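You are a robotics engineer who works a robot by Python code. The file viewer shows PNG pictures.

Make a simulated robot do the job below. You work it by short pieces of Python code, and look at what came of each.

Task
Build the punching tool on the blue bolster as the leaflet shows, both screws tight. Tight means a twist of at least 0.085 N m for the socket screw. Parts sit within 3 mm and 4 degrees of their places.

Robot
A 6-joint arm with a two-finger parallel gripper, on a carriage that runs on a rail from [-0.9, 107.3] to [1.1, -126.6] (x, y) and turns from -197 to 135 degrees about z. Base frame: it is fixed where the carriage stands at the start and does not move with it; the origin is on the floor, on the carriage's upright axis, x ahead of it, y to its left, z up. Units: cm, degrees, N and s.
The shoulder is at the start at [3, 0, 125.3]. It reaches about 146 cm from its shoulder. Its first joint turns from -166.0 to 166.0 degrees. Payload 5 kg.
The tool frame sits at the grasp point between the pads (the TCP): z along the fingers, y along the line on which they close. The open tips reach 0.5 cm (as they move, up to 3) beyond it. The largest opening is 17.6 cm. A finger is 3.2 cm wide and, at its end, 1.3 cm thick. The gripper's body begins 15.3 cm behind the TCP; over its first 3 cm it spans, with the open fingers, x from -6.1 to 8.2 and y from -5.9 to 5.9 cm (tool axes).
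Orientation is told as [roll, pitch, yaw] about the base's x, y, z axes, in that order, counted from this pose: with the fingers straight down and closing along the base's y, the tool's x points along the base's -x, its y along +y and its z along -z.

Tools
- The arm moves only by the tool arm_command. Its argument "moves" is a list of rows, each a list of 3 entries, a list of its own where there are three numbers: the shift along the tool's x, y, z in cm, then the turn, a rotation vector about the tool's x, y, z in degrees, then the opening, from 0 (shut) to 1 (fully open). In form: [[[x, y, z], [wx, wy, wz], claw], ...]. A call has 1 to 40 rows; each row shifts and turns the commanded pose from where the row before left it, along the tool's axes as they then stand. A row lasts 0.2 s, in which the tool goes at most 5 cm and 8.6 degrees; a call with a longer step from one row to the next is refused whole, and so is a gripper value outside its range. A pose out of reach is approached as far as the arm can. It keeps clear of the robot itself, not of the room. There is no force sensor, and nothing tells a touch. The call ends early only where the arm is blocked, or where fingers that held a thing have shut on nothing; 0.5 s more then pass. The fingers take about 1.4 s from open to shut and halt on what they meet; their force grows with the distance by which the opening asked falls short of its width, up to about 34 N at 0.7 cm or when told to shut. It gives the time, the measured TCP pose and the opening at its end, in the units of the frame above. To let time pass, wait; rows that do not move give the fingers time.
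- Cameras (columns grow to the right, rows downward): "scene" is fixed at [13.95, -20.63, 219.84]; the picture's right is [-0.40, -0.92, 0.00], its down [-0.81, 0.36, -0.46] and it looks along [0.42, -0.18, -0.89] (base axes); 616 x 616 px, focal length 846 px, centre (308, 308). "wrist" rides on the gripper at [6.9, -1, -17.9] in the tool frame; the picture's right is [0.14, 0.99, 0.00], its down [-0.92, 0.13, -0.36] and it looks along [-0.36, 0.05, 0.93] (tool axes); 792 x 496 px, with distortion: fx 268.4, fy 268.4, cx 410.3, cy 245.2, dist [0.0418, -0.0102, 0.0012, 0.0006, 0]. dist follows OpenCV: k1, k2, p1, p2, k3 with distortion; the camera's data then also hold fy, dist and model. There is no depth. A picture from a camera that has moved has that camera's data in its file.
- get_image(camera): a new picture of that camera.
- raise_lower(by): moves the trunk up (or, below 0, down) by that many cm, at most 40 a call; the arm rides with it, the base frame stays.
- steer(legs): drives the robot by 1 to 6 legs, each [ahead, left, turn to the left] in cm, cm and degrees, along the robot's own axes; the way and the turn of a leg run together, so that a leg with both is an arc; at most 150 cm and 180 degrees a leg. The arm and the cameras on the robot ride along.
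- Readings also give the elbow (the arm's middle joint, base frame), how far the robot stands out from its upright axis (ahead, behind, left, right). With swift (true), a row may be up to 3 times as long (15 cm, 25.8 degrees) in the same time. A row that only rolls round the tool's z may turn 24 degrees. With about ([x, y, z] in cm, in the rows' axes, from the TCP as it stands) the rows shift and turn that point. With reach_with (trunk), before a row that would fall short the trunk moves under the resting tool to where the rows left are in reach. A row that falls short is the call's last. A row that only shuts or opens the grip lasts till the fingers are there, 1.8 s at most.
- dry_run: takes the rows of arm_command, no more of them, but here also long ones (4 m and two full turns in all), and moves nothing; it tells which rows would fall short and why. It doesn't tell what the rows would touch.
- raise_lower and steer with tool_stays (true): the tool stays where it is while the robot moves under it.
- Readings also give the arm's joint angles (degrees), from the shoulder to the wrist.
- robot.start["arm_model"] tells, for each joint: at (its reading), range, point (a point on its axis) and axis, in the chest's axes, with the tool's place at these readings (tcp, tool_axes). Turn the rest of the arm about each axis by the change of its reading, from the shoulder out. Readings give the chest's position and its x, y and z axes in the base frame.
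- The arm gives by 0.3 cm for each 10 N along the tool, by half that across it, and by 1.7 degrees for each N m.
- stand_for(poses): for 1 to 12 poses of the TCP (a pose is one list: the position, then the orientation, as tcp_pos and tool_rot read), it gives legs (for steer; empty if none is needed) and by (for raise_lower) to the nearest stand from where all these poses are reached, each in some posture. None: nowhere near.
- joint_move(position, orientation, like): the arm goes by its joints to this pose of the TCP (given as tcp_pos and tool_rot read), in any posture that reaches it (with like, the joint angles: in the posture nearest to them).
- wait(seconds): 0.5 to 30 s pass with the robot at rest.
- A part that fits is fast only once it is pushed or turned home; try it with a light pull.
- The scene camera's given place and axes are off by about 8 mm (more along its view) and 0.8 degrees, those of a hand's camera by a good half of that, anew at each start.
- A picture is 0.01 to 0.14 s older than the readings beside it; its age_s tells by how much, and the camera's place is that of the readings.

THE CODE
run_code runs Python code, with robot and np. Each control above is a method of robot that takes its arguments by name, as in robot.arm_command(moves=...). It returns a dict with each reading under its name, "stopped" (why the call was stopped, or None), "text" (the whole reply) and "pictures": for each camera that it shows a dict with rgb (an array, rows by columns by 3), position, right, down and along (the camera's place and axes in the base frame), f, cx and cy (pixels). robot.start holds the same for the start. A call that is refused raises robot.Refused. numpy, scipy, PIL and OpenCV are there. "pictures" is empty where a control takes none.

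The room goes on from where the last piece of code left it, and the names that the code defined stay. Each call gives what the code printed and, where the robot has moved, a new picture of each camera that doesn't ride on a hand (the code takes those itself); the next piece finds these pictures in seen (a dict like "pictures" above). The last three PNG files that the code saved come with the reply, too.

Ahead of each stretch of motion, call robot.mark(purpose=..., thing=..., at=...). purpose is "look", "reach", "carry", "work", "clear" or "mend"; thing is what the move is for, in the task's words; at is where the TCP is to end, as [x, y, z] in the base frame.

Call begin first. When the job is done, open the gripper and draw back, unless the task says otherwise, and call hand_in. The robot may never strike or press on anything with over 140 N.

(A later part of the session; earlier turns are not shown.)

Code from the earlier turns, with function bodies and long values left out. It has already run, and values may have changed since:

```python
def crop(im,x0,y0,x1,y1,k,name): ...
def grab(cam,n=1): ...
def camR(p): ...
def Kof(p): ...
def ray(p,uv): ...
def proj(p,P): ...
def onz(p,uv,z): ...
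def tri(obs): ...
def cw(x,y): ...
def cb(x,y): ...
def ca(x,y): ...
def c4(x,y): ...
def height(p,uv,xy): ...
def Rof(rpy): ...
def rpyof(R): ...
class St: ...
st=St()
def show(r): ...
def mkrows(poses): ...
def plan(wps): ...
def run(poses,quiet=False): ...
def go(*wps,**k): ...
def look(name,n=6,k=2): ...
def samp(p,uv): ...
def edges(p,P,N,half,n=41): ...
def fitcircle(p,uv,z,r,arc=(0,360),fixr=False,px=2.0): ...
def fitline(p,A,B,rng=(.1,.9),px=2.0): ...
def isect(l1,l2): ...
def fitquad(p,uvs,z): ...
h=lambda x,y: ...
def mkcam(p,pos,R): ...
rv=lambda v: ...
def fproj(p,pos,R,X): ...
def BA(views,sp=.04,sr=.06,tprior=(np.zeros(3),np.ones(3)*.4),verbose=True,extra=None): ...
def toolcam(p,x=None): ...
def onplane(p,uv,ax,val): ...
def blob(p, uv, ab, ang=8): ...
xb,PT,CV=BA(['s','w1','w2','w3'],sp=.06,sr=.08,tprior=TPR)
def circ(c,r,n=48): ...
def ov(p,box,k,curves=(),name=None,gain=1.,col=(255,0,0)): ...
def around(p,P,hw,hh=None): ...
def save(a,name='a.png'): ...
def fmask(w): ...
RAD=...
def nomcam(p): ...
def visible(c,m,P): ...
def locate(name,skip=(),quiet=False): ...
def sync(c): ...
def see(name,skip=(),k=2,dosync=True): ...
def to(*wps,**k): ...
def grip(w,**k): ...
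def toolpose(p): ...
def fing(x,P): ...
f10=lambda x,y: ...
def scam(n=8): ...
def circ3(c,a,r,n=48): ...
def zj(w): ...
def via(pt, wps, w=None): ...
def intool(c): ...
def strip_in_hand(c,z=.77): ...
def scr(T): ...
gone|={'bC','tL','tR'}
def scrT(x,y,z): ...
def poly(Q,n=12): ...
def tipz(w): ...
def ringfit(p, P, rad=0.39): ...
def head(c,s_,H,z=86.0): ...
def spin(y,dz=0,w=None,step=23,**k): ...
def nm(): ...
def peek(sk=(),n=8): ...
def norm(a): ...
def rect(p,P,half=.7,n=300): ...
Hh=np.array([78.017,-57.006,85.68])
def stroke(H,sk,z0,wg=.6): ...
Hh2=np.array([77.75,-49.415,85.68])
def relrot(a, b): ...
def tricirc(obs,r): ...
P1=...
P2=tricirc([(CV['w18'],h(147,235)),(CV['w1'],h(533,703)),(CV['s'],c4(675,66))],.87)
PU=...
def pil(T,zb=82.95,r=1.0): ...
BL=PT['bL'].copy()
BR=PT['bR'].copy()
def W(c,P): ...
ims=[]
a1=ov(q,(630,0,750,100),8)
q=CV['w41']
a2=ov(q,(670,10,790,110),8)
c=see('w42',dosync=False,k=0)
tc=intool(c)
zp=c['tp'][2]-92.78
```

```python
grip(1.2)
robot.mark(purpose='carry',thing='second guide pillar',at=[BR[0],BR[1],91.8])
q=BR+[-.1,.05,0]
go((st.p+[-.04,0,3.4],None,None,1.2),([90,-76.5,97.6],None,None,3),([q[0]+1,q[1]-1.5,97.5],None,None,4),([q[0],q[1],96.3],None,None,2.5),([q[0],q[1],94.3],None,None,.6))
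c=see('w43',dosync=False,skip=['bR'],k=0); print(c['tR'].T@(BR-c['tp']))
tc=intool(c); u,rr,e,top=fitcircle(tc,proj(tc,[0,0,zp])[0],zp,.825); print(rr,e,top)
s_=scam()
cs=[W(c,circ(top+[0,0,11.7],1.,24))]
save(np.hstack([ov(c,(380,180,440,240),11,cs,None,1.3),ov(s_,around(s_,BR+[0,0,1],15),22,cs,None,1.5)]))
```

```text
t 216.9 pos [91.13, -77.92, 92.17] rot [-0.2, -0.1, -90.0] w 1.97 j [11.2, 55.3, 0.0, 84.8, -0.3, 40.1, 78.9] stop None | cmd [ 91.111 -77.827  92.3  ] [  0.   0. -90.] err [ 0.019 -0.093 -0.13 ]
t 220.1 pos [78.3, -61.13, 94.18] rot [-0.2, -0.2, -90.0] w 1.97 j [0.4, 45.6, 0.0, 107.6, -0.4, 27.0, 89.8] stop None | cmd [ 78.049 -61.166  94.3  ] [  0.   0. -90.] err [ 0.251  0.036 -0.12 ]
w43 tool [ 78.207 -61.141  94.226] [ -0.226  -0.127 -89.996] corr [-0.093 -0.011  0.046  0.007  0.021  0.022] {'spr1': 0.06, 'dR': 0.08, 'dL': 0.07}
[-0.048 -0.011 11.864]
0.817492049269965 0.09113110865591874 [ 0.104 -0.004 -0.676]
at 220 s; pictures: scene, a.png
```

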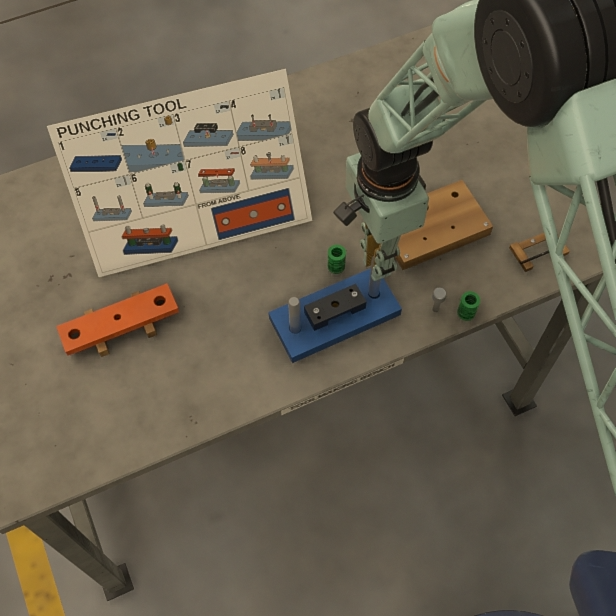

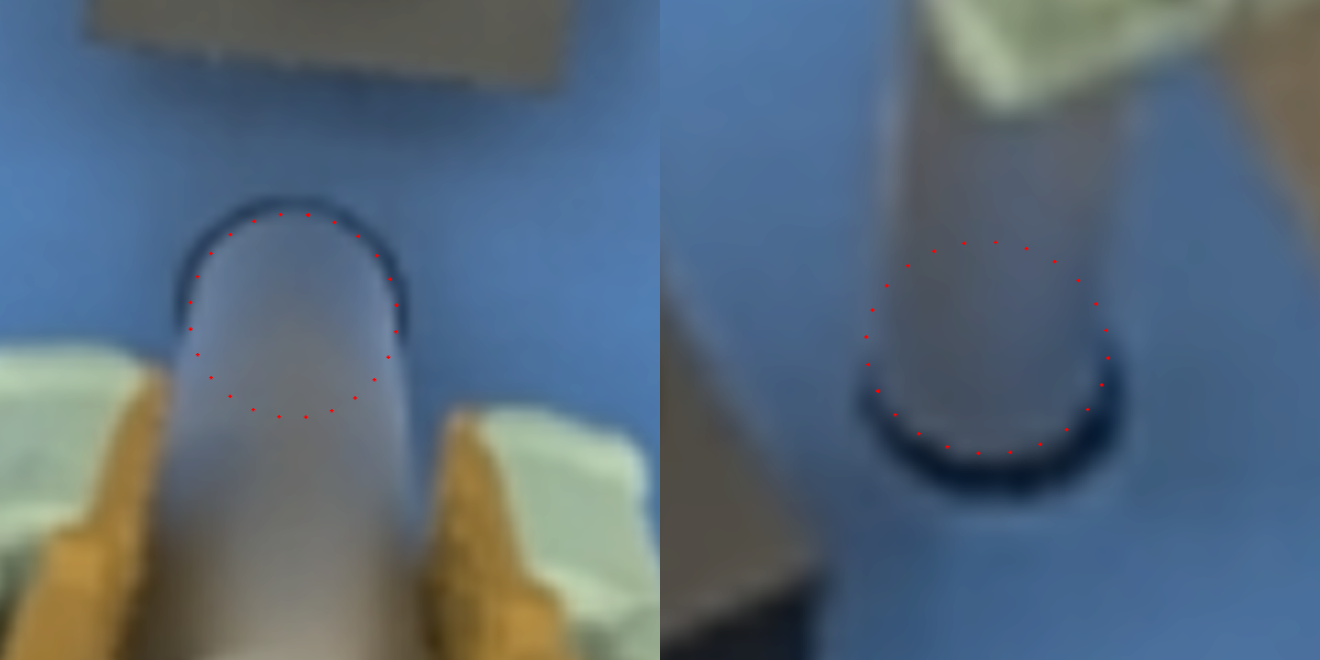

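```python
robot.mark(purpose='work',thing='second guide pillar',at=[BR[0],BR[1],91.8])
go((st.p+[0,-.11,-.3],None,None,.2),(st.p+[0,-.11,-1.2],None,None,.3))
c=peek(['bR']); print(c['tR'].T@(BR-c['tp']))
if c['tp'][2]-st.p[2]<.2:
    go(([st.p[0],st.p[1],91.05],None,None,.4)); c=peek(['bR']); print(c['tR'].T@(BR-c['tp']))
tc=intool(c); t_=fitcircle(tc,proj(tc,[0,0,zp])[0],zp,.825); print(t_[1:],W(c,t_[3]))
for v in('w21','w33','w18','w40'):
    q=CV[v]; print(v,fitcircle(q,proj(q,PT['spr1'])[0],85.0,1.6,px=2.5)[1:],fitcircle(q,proj(q,PT['spr1'])[0],85.0,1.02)[1:])
```

```text
t 221.5 pos [78.19, -61.35, 93.03] rot [-0.1, -0.2, -90.0] w 1.97 j [0.5, 46.5, 0.0, 107.7, -0.4, 25.9, 89.7] stop None | cmd [ 78.049 -61.276  93.1  ] [  0.   0. -90.] err [ 0.141 -0.074 -0.07 ]
v140 [ 78.161 -61.268  93.012] [ -0.138  -0.154 -89.967] lag 0.033 cam 0.029 3
[ 0.082  0.014 10.65 ]
t 222.9 pos [78.05, -61.24, 91.72] rot [-0.2, -0.1, -90.0] w 1.97 j [0.6, 47.6, 0.0, 107.4, -0.2, 25.2, 89.5] stop None | cmd [ 78.049 -61.276  91.05 ] [  0.   0. -90.] err [0.001 0.036 0.67 ]
v141 [ 78.185 -61.333  91.805] [ -0.117  -0.096 -89.979] lag 0.021 cam 0.062 3
[ 0.133 -0.016  9.443]
(np.float64(0.8200658095106148), np.float64(0.08365261016307056), array([ 0.106, -0.009, -0.676])) [[ 78.177 -61.226  92.48 ]]
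w21 (np.float64(1.6949051017104582), np.float64(0.09072570549646104), array([ 87.548, -57.982,  85.   ])) (np.float64(1.0408004042343417), np.float64(0.05326935877556791), array([ 87.555, -57.976,  85.   ]))
w33 (np.float64(1.694533312171377), np.float64(0.08310490056172462), array([ 87.554, -57.958,  85.   ])) (np.float64(1.0477537677790394), np.float64(0.04473225835812783), array([ 87.563, -57.973,  85.   ]))
w18 (np.float64(1.6980410385984621), np.float64(0.10220360348782029), array([ 87.551, -57.983,  85.   ])) (np.float64(1.0425139953565035), np.float64(0.043605874118997516), array([ 87.555, -57.968,  85.   ]))
w40 (np.float64(1.705427822587864), np.float64(0.05470596212181031), array([ 87.589, -57.99 ,  85.   ])) (np.float64(1.0479044605691255), np.float64(0.060481078484449065), array([ 87.584, -57.976,  85.   ]))
at 223 s; pictures: scene
```

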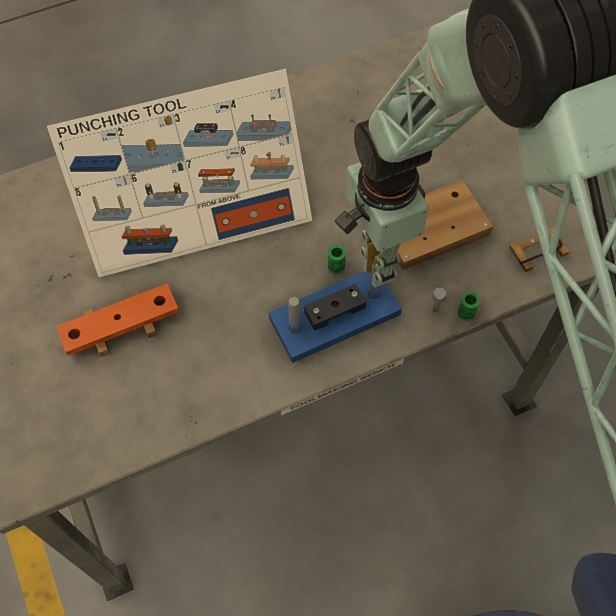

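```python
robot.mark(purpose='clear',thing='second guide pillar',at=[BR[0],BR[1],96.5])
go(([st.p[0],st.p[1],91.75],None,None,1),quiet=True); grip(4.8,quiet=True)
gone.add('bR')
SP=np.array([87.56,-57.975,85.0])
robot.mark(purpose='reach',thing='first green spring',at=[SP[0],SP[1],85.3])
go(([st.p[0],st.p[1],95.9],None,None,2.2),([st.p[0]+1.5,st.p[1]+.6,96.8],None,None,3),([SP[0]-1,SP[1],96],None,None,3.5),([SP[0]-.08,SP[1]+.03,93],None,None,3.5),([SP[0]-.08,SP[1]+.03,88.5],None,None,2.3),([SP[0]-.08,SP[1]+.03,85.3],None,None,1.1))
c=see('w44',dosync=False); print(c['tR'].T@(SP-c['tp']))
tc=intool(c); zp=c['tp'][2]-85; print(fitcircle(tc,proj(c,SP)[0],zp,1.05))
```

```text
t 226.9 pos [87.57, -57.92, 84.88] rot [-0.1, -0.1, -90.1] w 4.79 j [-1.7, 56.9, 0.0, 93.3, -0.2, 29.9, 91.8] stop None | cmd [ 87.48  -57.945  85.3  ] [  0.   0. -90.] err [ 0.09   0.025 -0.42 ]
w44 tool [ 87.535 -58.015  85.049] [ -0.135  -0.153 -90.034] corr [-0.035 -0.095  0.169 -0.106  0.041  0.003] {'spr1': 0.23, 'wh1': 0.15, 'wh2': 0.03, 'wh3': 0.1, 'dR': 0.52, 'dL': 0.03}
[0.04  0.025 0.049]
(array([405.011, 246.998]), np.float64(1.0493594648618005), np.float64(0.07880391024702241), array([0.04 , 0.034, 0.049]))
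at 227 s; pictures: scene, w.png
```

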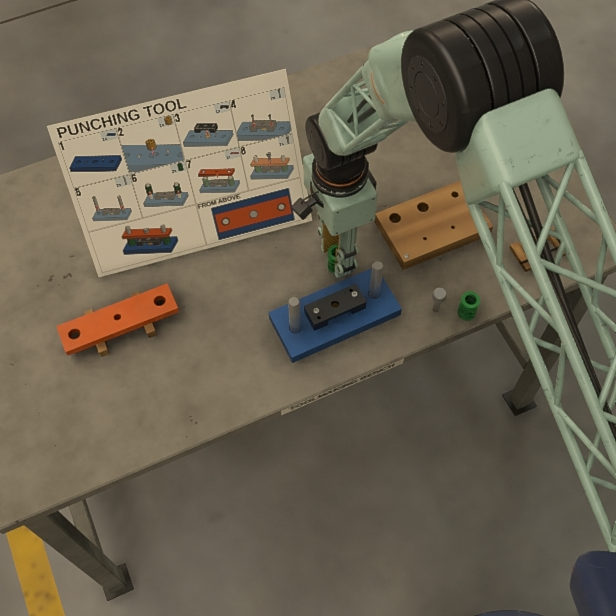

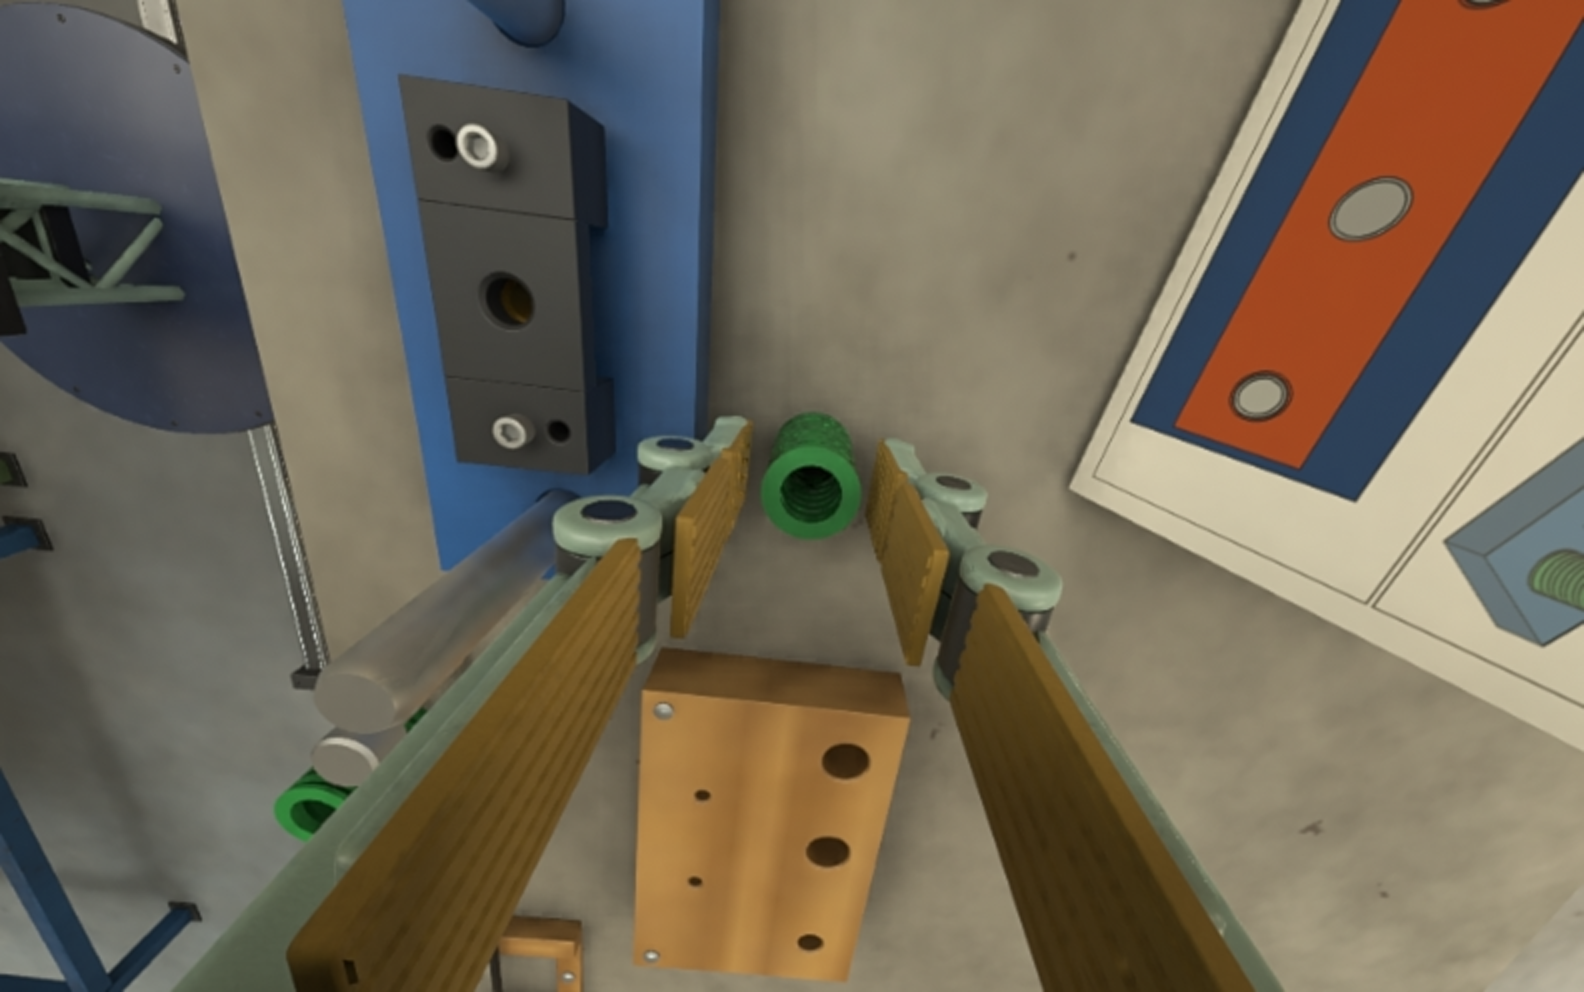

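```python
s_=scam(10)
def ptop(q,P): 
    u,rr,e,X=fitcircle(q,proj(q,[P[0],P[1],92.45])[0],92.45,.825); print('top',round(rr,3),round(e,2),X); return X
TL=ptop(s_,BL);TR=ptop(s_,BR); ptop(c,BR)
print('screws',height(c,ringfit(c,Hh),Hh),height(c,ringfit(c,Hh2),Hh2))
for k,uv in(('wp1',h(845,761)),('wp2',h(828,852))):
    PT[k]=np.array([*(P1 if k=='wp1' else P2)[:2],82.92]); u,rr,e,X=fitcircle(c,uv,82.92,1.15); print(k,rr,e,X,PT[k]); 
    u2,rr2,e2,X2=fitcircle(s_,proj(s_,PT[k])[0],82.92,1.15); PT[k],e=tri([(c,u),(s_,u2)]); RAD[k]=rr; print(PT[k],e)
grip(2.9); gone.add('spr1')
robot.mark(purpose='carry',thing='first green spring',at=[BL[0],BL[1],87.6])
q=np.array([TL[0]-.08,TL[1]+.03])
go((st.p+[0,0,2],None,None,2),([87.3,-57,94],None,None,3.5),([85.5,-54,99],None,None,3.5),([q[0]+1.2,q[1]-1.3,99.8],None,None,3.5),([q[0],q[1],99.2],None,None,2),([q[0],q[1],98.0],None,None,.5))
c=see('w45',dosync=False); print(c['tR'].T@(TL-c['tp']))
tc=intool(c); u,rr,e,top=fitcircle(tc,proj(tc,[0,0,zp])[0],zp,1.05); print(rr,e,top)
s_=scam(); cs=[W(c,circ(top+[0,0,5],1.7,32)),circ(TL-[0,0,.3],1,24)]
save(np.hstack([ov(c,(370,180,445,275),10,cs,None,1.3),ov(s_,around(s_,TL,20,25),19,cs,None,1.5)]))
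```

```text
top 0.845 0.07 [ 77.657 -45.242  92.45 ]
top 0.846 0.1 [ 78.183 -61.238  92.45 ]
top 0.825 0.14 [ 78.128 -61.294  92.45 ]
screws [ 78.02  -57.01   85.611] [ 77.751 -49.411  85.646]
wp1 1.0906280276360742 0.10415232905732329 [ 91.094 -71.853  82.92 ] [ 91.114 -71.883  82.92 ]
[ 91.096 -71.86   82.915] [array([0., 0.]), array([-0.,  0.])]
wp2 1.0837967910668436 0.11971108674748777 [ 91.156 -77.858  82.92 ] [ 91.161 -77.887  82.92 ]
[ 91.151 -77.867  82.908] [array([-0.1, -0.1]), array([-0., -0.])]
t 228.0 pos [87.56, -57.93, 84.93] rot [-0.1, -0.1, -90.1] w 3.24 j [-1.7, 56.9, 0.0, 93.3, -0.2, 29.9, 91.8] stop None | cmd [ 87.48  -57.945  85.3  ] [  0.   0. -90.] err [ 0.08   0.015 -0.37 ]
t 230.7 pos [77.55, -45.12, 97.88] rot [-0.1, -0.1, -90.1] w 3.24 j [-11.7, 43.4, 0.0, 106.0, -0.2, 30.7, 101.8] stop None | cmd [ 77.577 -45.212  98.   ] [  0.   0. -90.] err [-0.027  0.092 -0.12 ]
w45 tool [ 77.597 -45.17   97.887] [ -0.1    -0.069 -90.007] corr [ 0.047 -0.05   0.007  0.012 -0.016  0.024] {'wh1': 0.05, 'wh2': 0.07, 'dR': 0.12, 'b_fl': 0.17, 'b_nl': 0.17}
[-0.066  0.07   5.437]
1.0491120237375633 0.11146727756234992 [ 0.065 -0.023  0.049]
at 231 s; pictures: scene, w.png, a.png
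```

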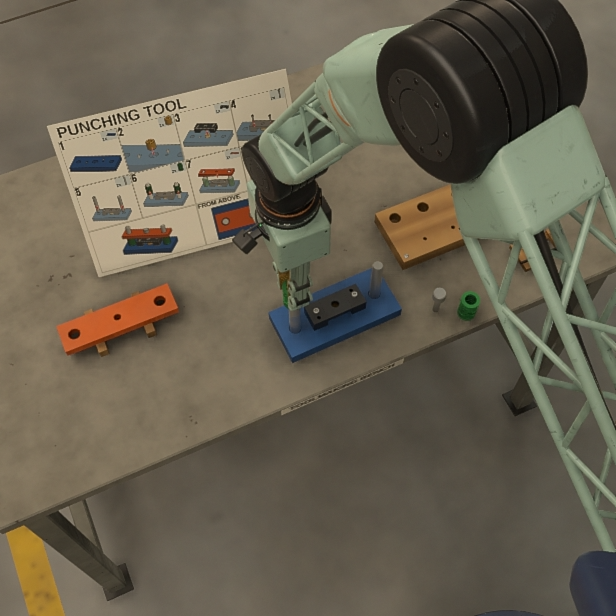

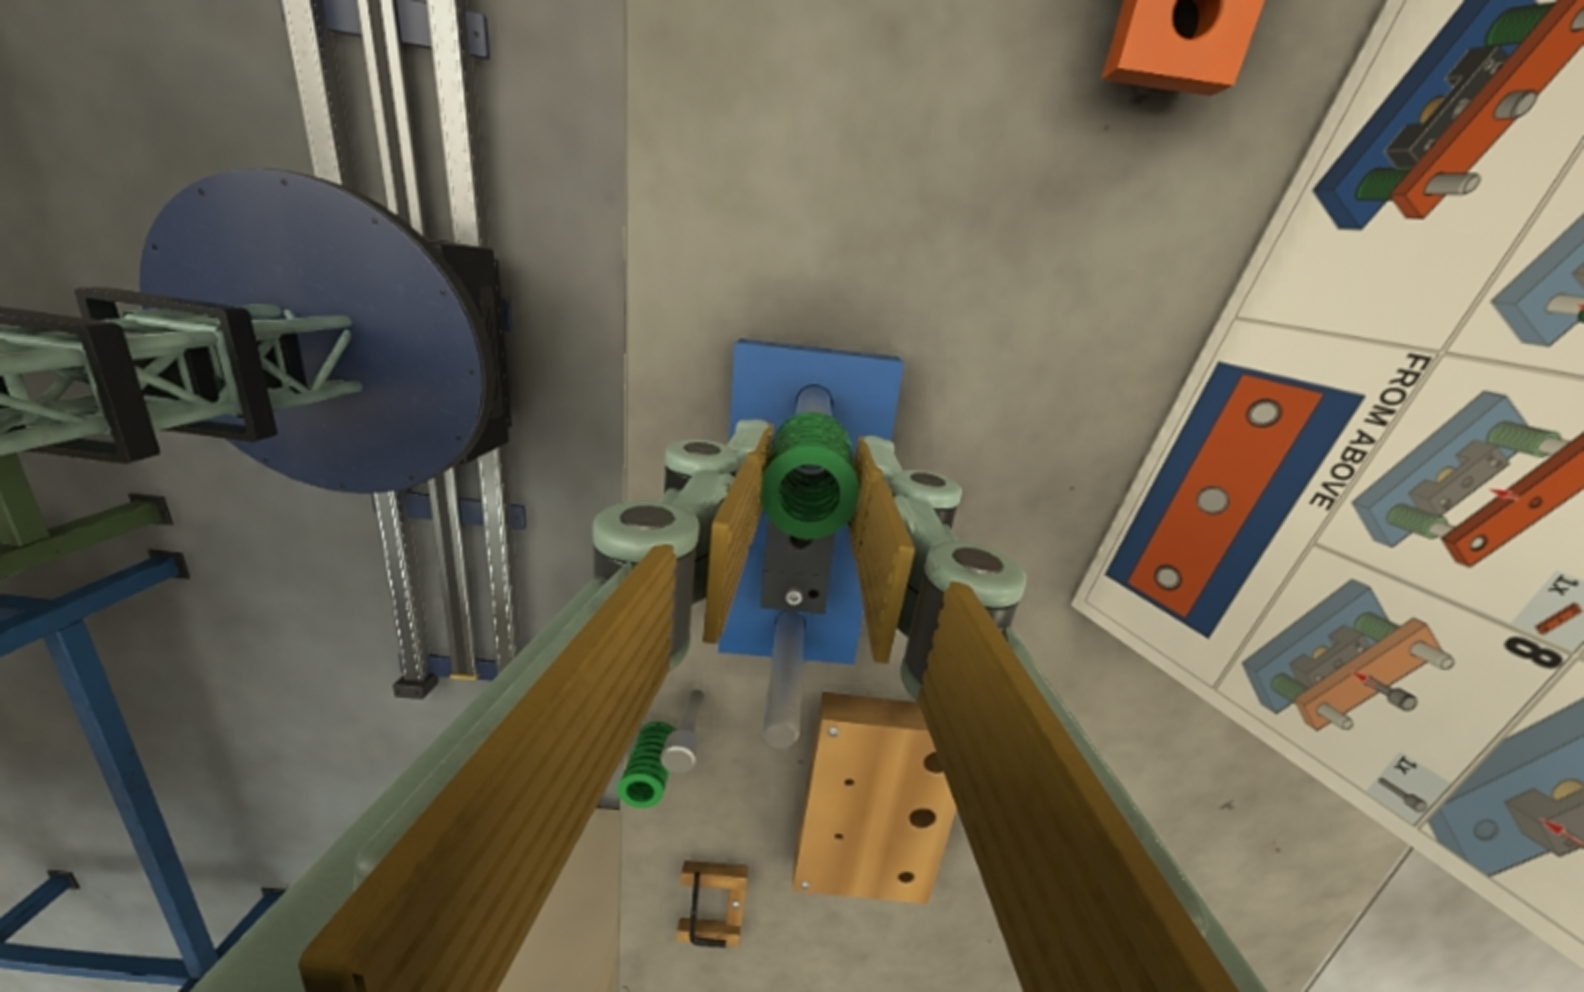

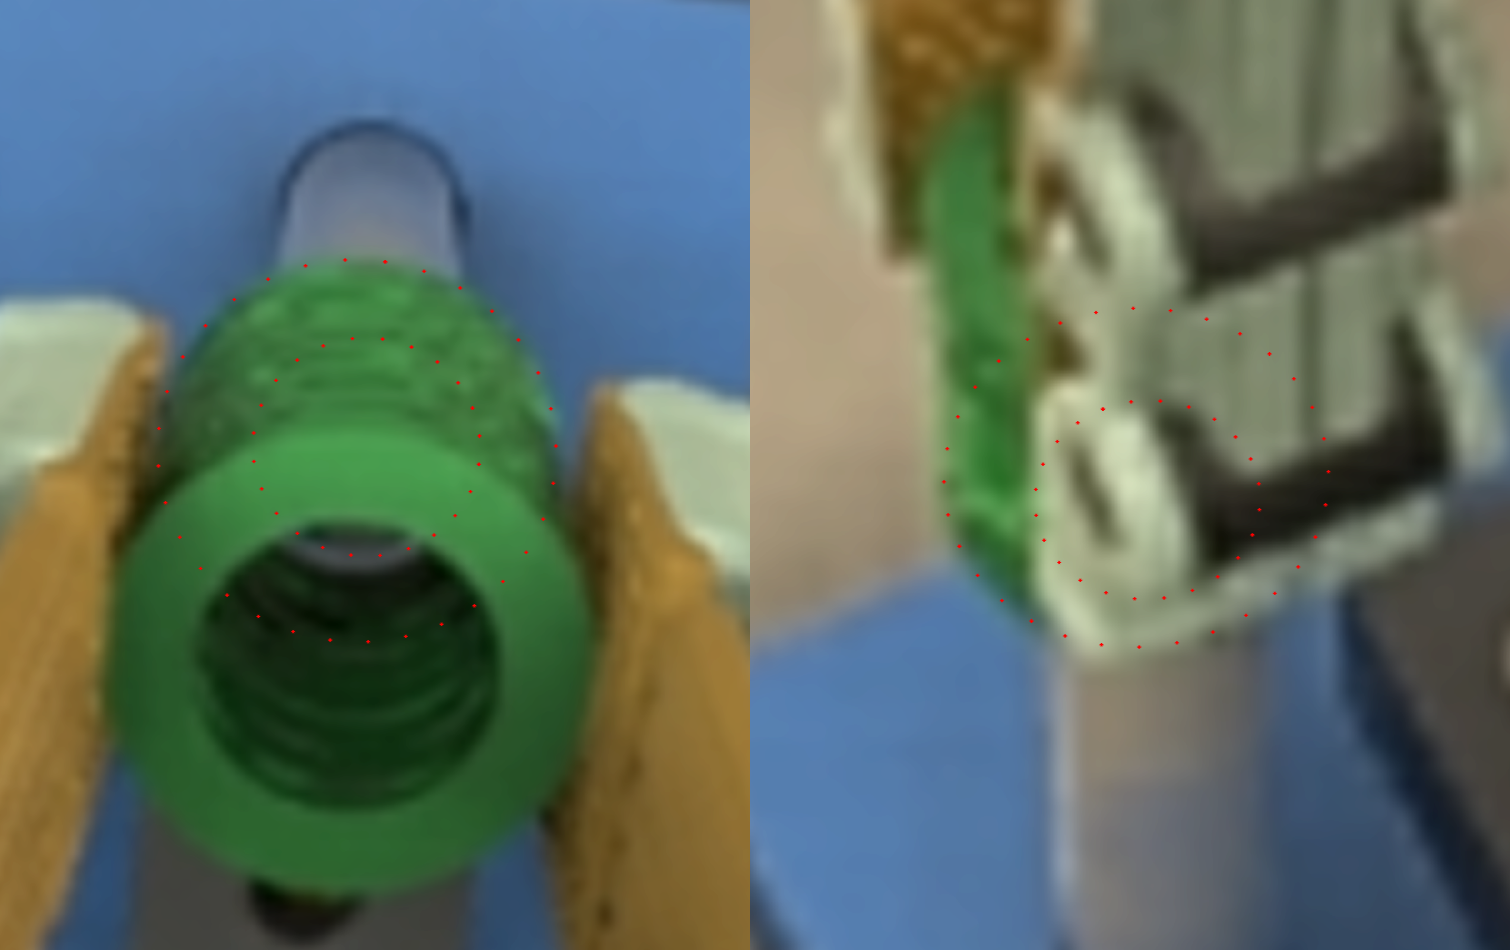

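```python
go((st.p+[.02,-.13,-.25],None,None,.15),(st.p+[.02,-.13,-1.3],None,None,.3))
c=peek(); tc=intool(c); t_=fitcircle(tc,proj(tc,[0,0,zp])[0],zp,1.05); print(t_[1:])
if c['tp'][2]-st.p[2]<.15 and np.linalg.norm(t_[3]-top)<.08:
    r=go(([st.p[0],st.p[1]+.05,88.3],None,None,.9),([st.p[0],st.p[1]+.05,87.4],None,None,.3))
    c=peek(); tc=intool(c); print(fitcircle(tc,proj(tc,[0,0,zp])[0],zp,1.7,arc=(-60,60),fixr=True)[1:])
s_=scam()
save(np.hstack([ov(c,(370,180,445,295),8,[],None,1.3),ov(s_,around(s_,BL+[0,0,4],40,46),10,[],None,1.5)]))
```

```text
t 232.3 pos [77.56, -45.53, 96.5] rot [-0.2, -0.1, -90.1] w 3.24 j [-11.5, 44.4, 0.0, 106.0, -0.1, 29.8, 101.5] stop None | cmd [ 77.597 -45.342  96.7  ] [  0.   0. -90.] err [-0.037 -0.188 -0.2  ]
v142 [ 77.714 -45.424  96.56 ] [ -0.127  -0.085 -90.036] lag -0.036 cam -0.164 5
(np.float64(1.0490166427233925), np.float64(0.09980010763814195), array([ 0.066, -0.022,  0.049]))
t 235.0 pos [77.76, -45.34, 87.56] rot [-0.1, -0.1, -90.1] w 3.24 j [-11.6, 51.2, 0.0, 106.0, -0.3, 22.9, 101.7] stop None | cmd [ 77.597 -45.292  87.4  ] [  0.   0. -90.] err [ 0.163 -0.048  0.16 ]
v143 [ 77.734 -45.377  87.593] [ -0.028  -0.104 -90.037] lag -0.037 cam 0.047 3
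(1.7, np.float64(0.23029613574620683), array([ 0.07 , -0.019,  0.049]))
at 235 s; pictures: scene, a.png
```

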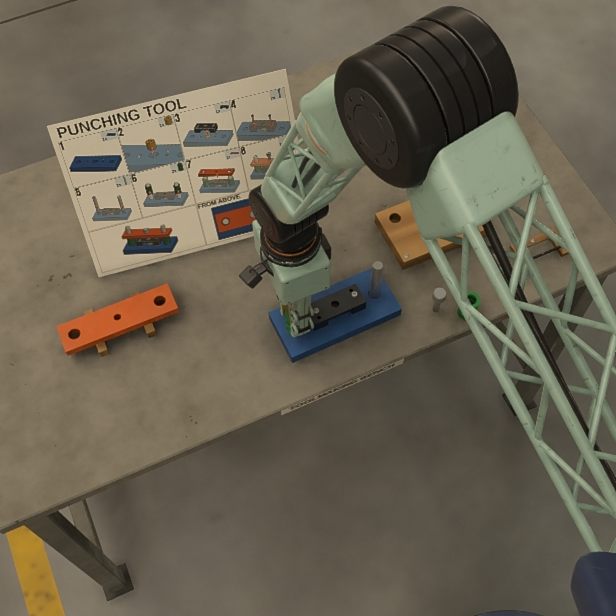

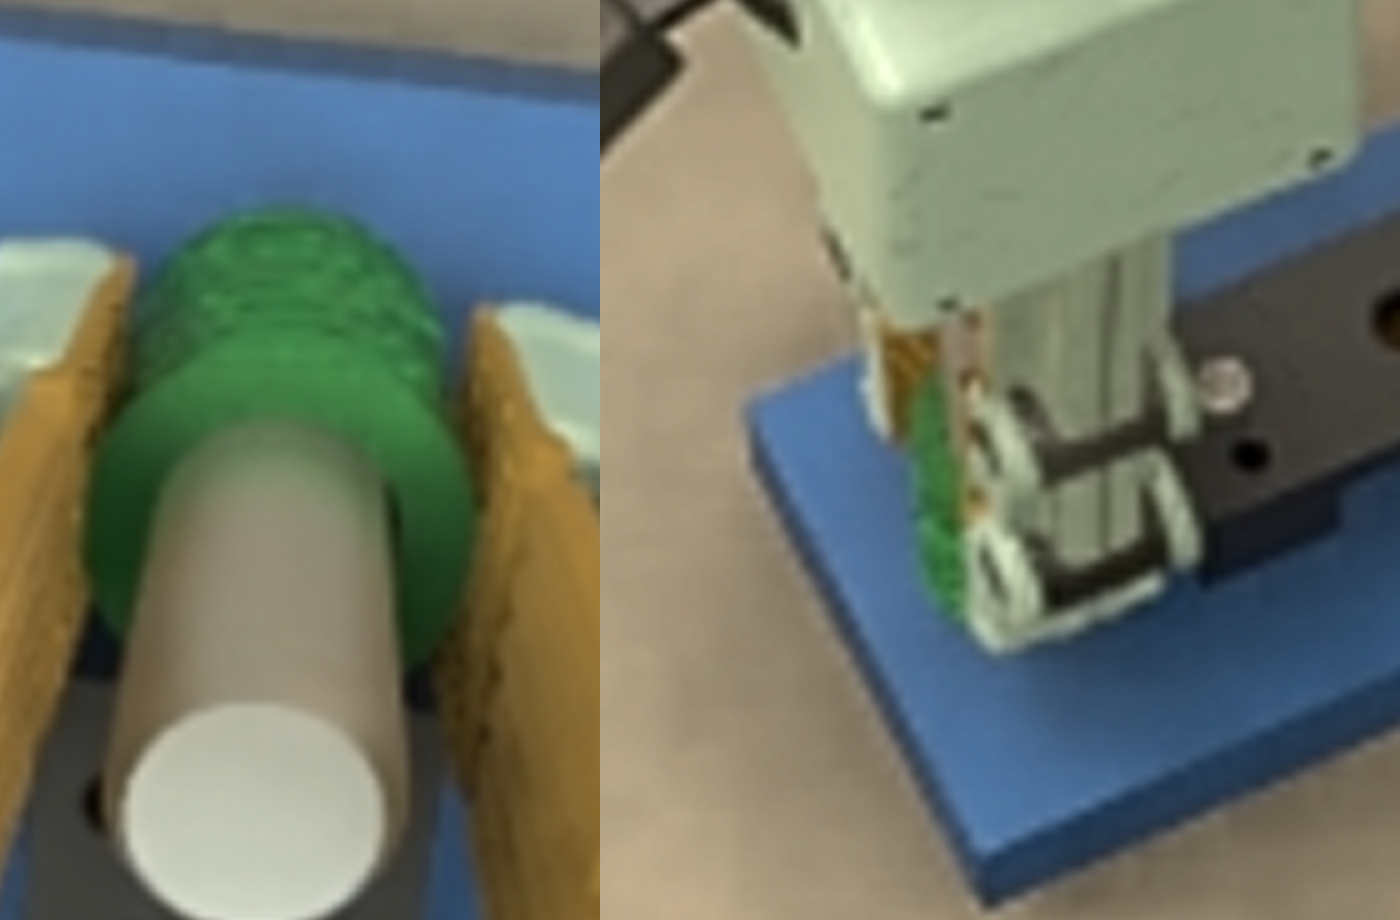

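```python
robot.mark(purpose='clear',thing='first green spring',at=[BL[0],BL[1],96.5])
grip(4.8,quiet=True)
SP2=np.array([*PT['spr2'][:2],85.0])
robot.mark(purpose='reach',thing='second green spring',at=[SP2[0],SP2[1],85.2])
go(([st.p[0],st.p[1],95.5],None,None,2.8),([st.p[0]-.6,st.p[1]-2.5,97],None,None,3.5),([71.3,-67,96.8],None,None,4.5),([SP2[0]+.2,SP2[1]+1,94.5],None,None,4),([SP2[0]-.06,SP2[1],91.5],None,None,3.5),([SP2[0]-.06,SP2[1],88.8],None,None,1.5))
c=peek(); d=c['tR'].T@(fitcircle(c,proj(c,SP2)[0],85,1.05)[3]-c['tp']); print(d)
if abs(d[0])<.4 and abs(d[1])<.3:
    go((st.p+[.6*d[1],.6*d[0],85.2-st.p[2]],None,None,1.1))
    c=see('w46',dosync=False); print(c['tR'].T@(SP2-c['tp']))
    tc=intool(c); zp=c['tp'][2]-85; print(fitcircle(tc,proj(c,SP2)[0],zp,1.05))
```

```text
t 239.1 pos [68.92, -75.58, 88.8] rot [-0.1, -0.1, -90.2] w 4.8 j [12.9, 47.1, 0.0, 117.7, -0.4, 15.4, 77.4] stop None | cmd [ 68.769 -75.591  88.8  ] [  0.   0. -90.] err [0.151 0.011 0.   ]
v144 [ 68.96  -75.6    88.723] [ -0.098  -0.056 -89.978] lag 0.022 cam -0.018 7
[ 0.006 -0.124  3.723]
t 240.2 pos [68.91, -75.65, 85.06] rot [-0.2, -0.1, -90.2] w 4.8 j [13.0, 50.2, 0.0, 117.5, -0.5, 12.5, 77.5] stop None | cmd [ 68.695 -75.587  85.2  ] [  0.   0. -90.] err [ 0.215 -0.063 -0.14 ]
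w46 tool [ 68.867 -75.658  85.082] [ -0.141  -0.077 -90.013] corr [-0.043 -0.008  0.022 -0.043 -0.045  0.109] {'spr2': 0.06, 'wh1': 0.2, 'wh3': 0.15, 'wp1': 0.31, 'wp2': 0.04, 'b_fr': 0.22}
[ 0.067 -0.037  0.082]
(array([404.105, 246.263]), np.float64(1.0496566930735605), np.float64(0.08304052582821196), array([ 0.072, -0.033,  0.082]))
at 240 s; pictures: scene, w.png
```

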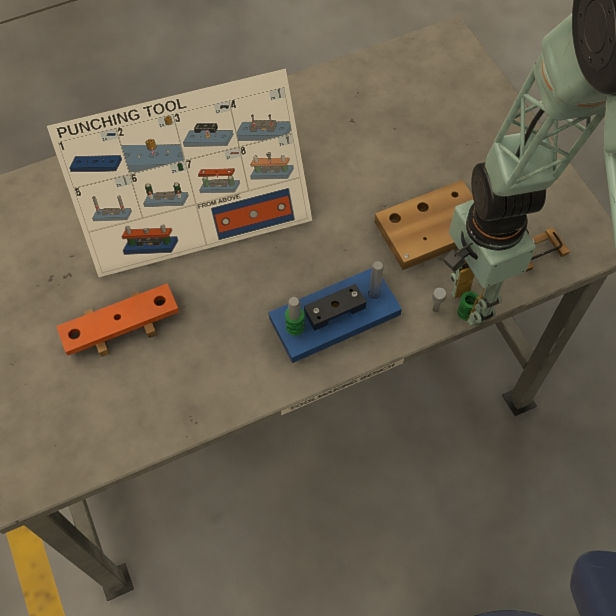

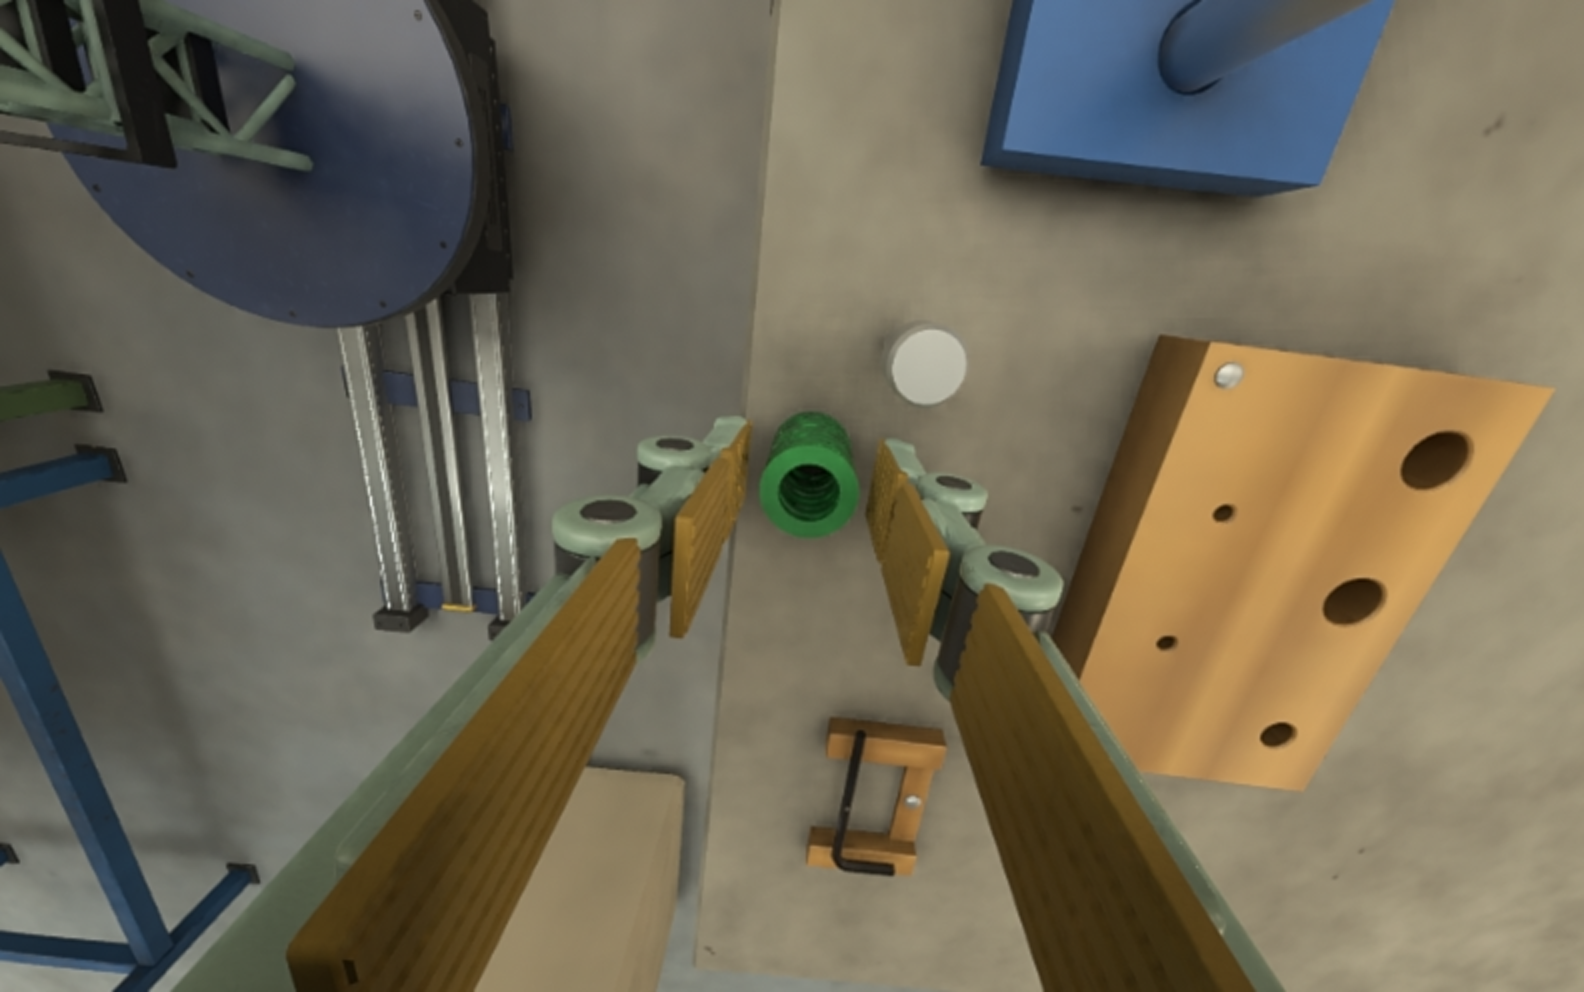

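```python
print('punch',fitcircle(c,proj(c,PU)[0],86.3,1.1)[1:])
grip(2.9); gone.add('spr2')
robot.mark(purpose='carry',thing='second green spring',at=[BR[0],BR[1],87.6])
TR=np.array([78.15,-61.265,92.45])
q=np.array([TR[0]-.06,TR[1]-.04])
go((st.p+[0,0,2],None,None,2),([st.p[0]+.1,st.p[1]+.1,92.5],None,None,3),([70.3,-73.3,98],None,None,3.5),([q[0]-1.2,q[1]-1.8,99.8],None,None,3.5),([q[0],q[1],99.2],None,None,2.4),([q[0],q[1],98.0],None,None,.5))
c=see('w47',dosync=False,k=0); print(c['tR'].T@(TR-c['tp']))
tc=intool(c); u,rr,e,top=fitcircle(tc,proj(tc,[0,0,zp])[0],zp,1.05); print(rr,e,top)
s_=scam(); cs=[W(c,circ(top+[0,0,5],1.7,32)),circ(TR-[0,0,.3],1,24)]
save(np.hstack([ov(c,(370,180,445,275),10,cs,None,1.3),ov(s_,around(s_,TR,20,25),19,cs,None,1.5)]))
```

```text
punch (np.float64(1.0560879285059657), np.float64(0.061904322278189206), array([ 71.675, -70.731,  86.3  ]))
t 241.0 pos [68.9, -75.64, 85.07] rot [-0.1, -0.1, -90.2] w 3.35 j [13.0, 50.2, 0.0, 117.5, -0.5, 12.4, 77.5] stop None | cmd [ 68.695 -75.587  85.2  ] [  0.   0. -90.] err [ 0.205 -0.053 -0.13 ]
t 244.0 pos [78.16, -61.27, 97.8] rot [-0.2, -0.1, -90.1] w 3.35 j [0.6, 43.0, 0.0, 107.3, -0.2, 29.9, 89.4] stop None | cmd [ 78.09  -61.305  98.   ] [  0.   0. -90.] err [ 0.07   0.035 -0.2  ]
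w47 tool [ 78.172 -61.361  97.833] [ -0.234  -0.058 -90.027] corr [ 0.012 -0.091  0.033 -0.033 -0.005  0.018] {'dR': 0.22, 'dL': 0.1}
[0.102 0.    5.383]
1.047227809003072 0.11493277680874003 [ 0.05  -0.018  0.082]
at 244 s; pictures: scene, a.png
```

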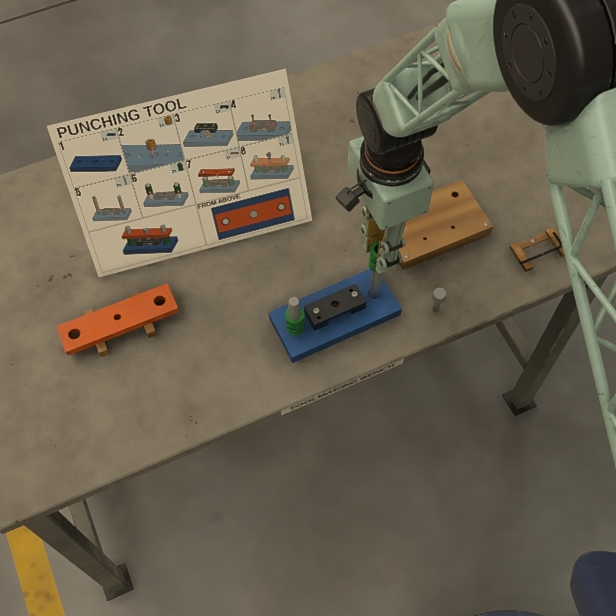

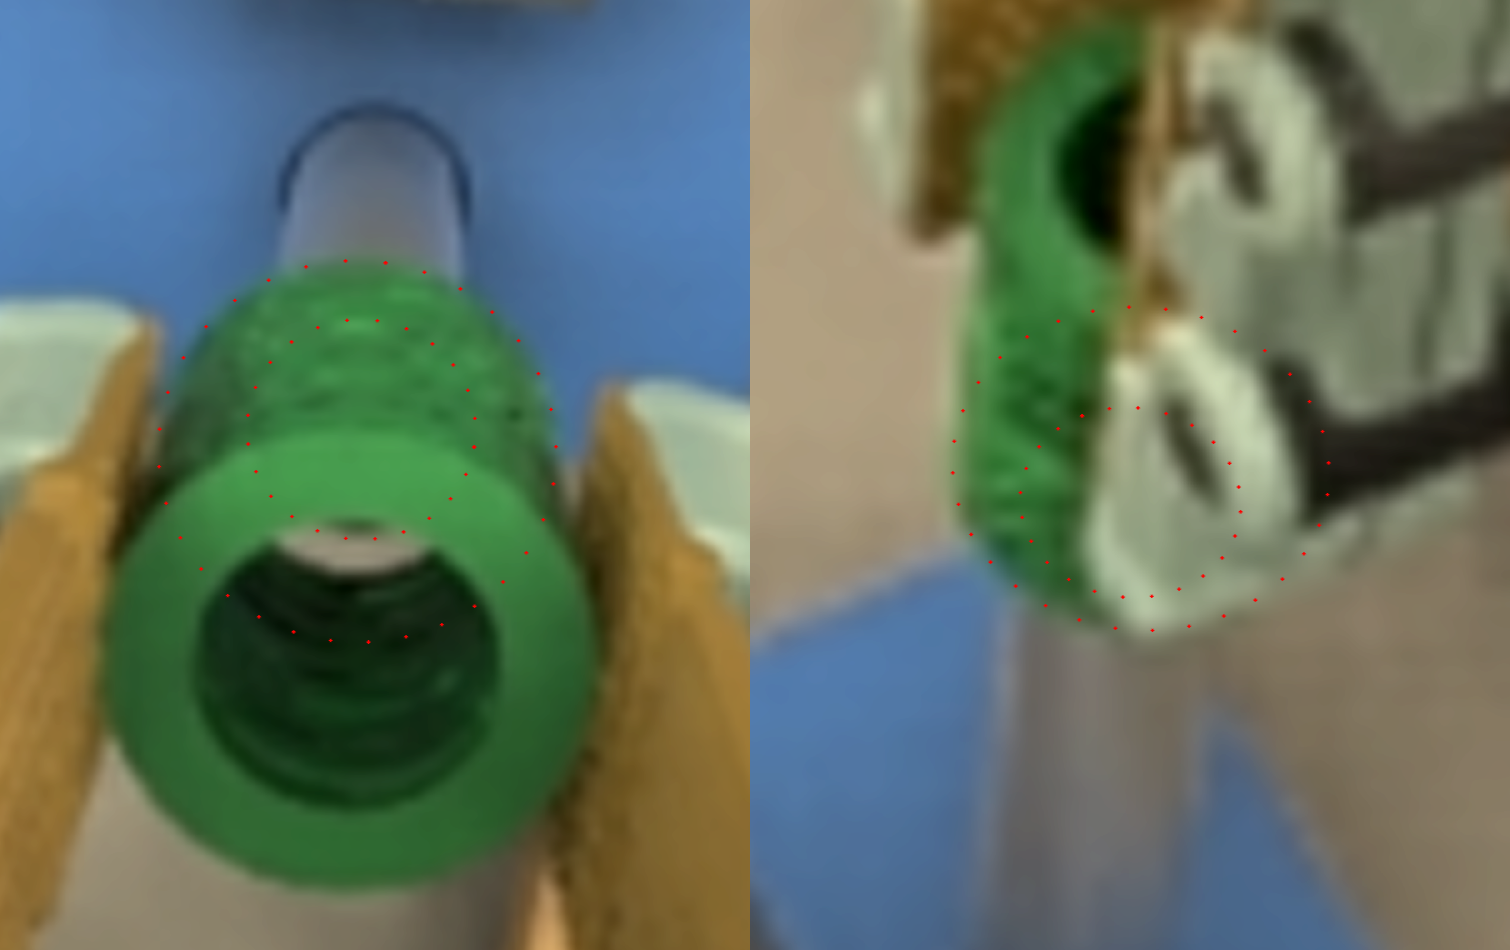

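```python
go((st.p+[0,.04,-1.3],None,None,.3))
c=peek(); tc=intool(c); t_=fitcircle(tc,proj(tc,[0,0,zp])[0],zp,1.05); print(t_[1:])
if c['tp'][2]-st.p[2]<.15 and np.linalg.norm(t_[3]-top)<.08:
    r=go(([st.p[0]-.03,st.p[1]+.05,88.3],None,None,.9),([st.p[0]-.03,st.p[1]+.05,87.4],None,None,.3))
    c=peek(); tc=intool(c); print(fitcircle(tc,proj(tc,[0,0,zp])[0],zp,1.7,arc=(-60,60),fixr=True)[1:])
s_=scam()
save(np.hstack([ov(c,(370,180,445,295),8,[],None,1.3),ov(s_,around(s_,BR+[0,0,4],40,46),10,[],None,1.5)]))
oq=[onz(CV['s'],u,83.62) for u in fitquad(CV['s'],[ca(100,340),ca(762,78),ca(830,225),ca(162,490)],83.62)]; print(np.array(oq))
OC=(PT['orL']+PT['orR']+PT['orC'])/3; print(OC)
ov(CV['w13'],(360,310,620,420),6,poly(oq,30)+poly([q-[0,0,1.6] for q in oq],30),'b.png');
```

```text
t 245.4 pos [78.15, -61.26, 96.68] rot [-0.1, -0.1, -90.2] w 3.35 j [0.5, 43.8, 0.0, 107.5, -0.2, 28.8, 89.6] stop None | cmd [ 78.09  -61.265  96.7  ] [  0.   0. -90.] err [ 0.06   0.005 -0.02 ]
v145 [ 78.113 -61.262  96.69 ] [ -0.152  -0.075 -90.082] lag -0.082 cam 0.045 2
(np.float64(1.0495342085867743), np.float64(0.10485519888947421), array([ 0.054, -0.019,  0.082]))
t 248.2 pos [78.26, -61.2, 87.55] rot [-0.1, -0.1, -90.1] w 3.35 j [0.5, 50.8, 0.0, 107.3, -0.2, 22.0, 89.6] stop None | cmd [ 78.06  -61.215  87.4  ] [  0.   0. -90.] err [0.2   0.015 0.15 ]
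v146 [ 78.235 -61.175  87.609] [ -0.116  -0.064 -90.022] lag -0.022 cam -0.038 3
(1.7, np.float64(0.09466216092992354), array([ 0.057, -0.022,  0.082]))
[[ 94.83   -6.324  83.62 ]
 [ 95.005 -27.316  83.62 ]
 [ 89.382 -27.391  83.62 ]
 [ 89.209  -6.343  83.62 ]]
[ 92.123 -16.826  83.534]
at 248 s; pictures: scene, a.png, b.png
```

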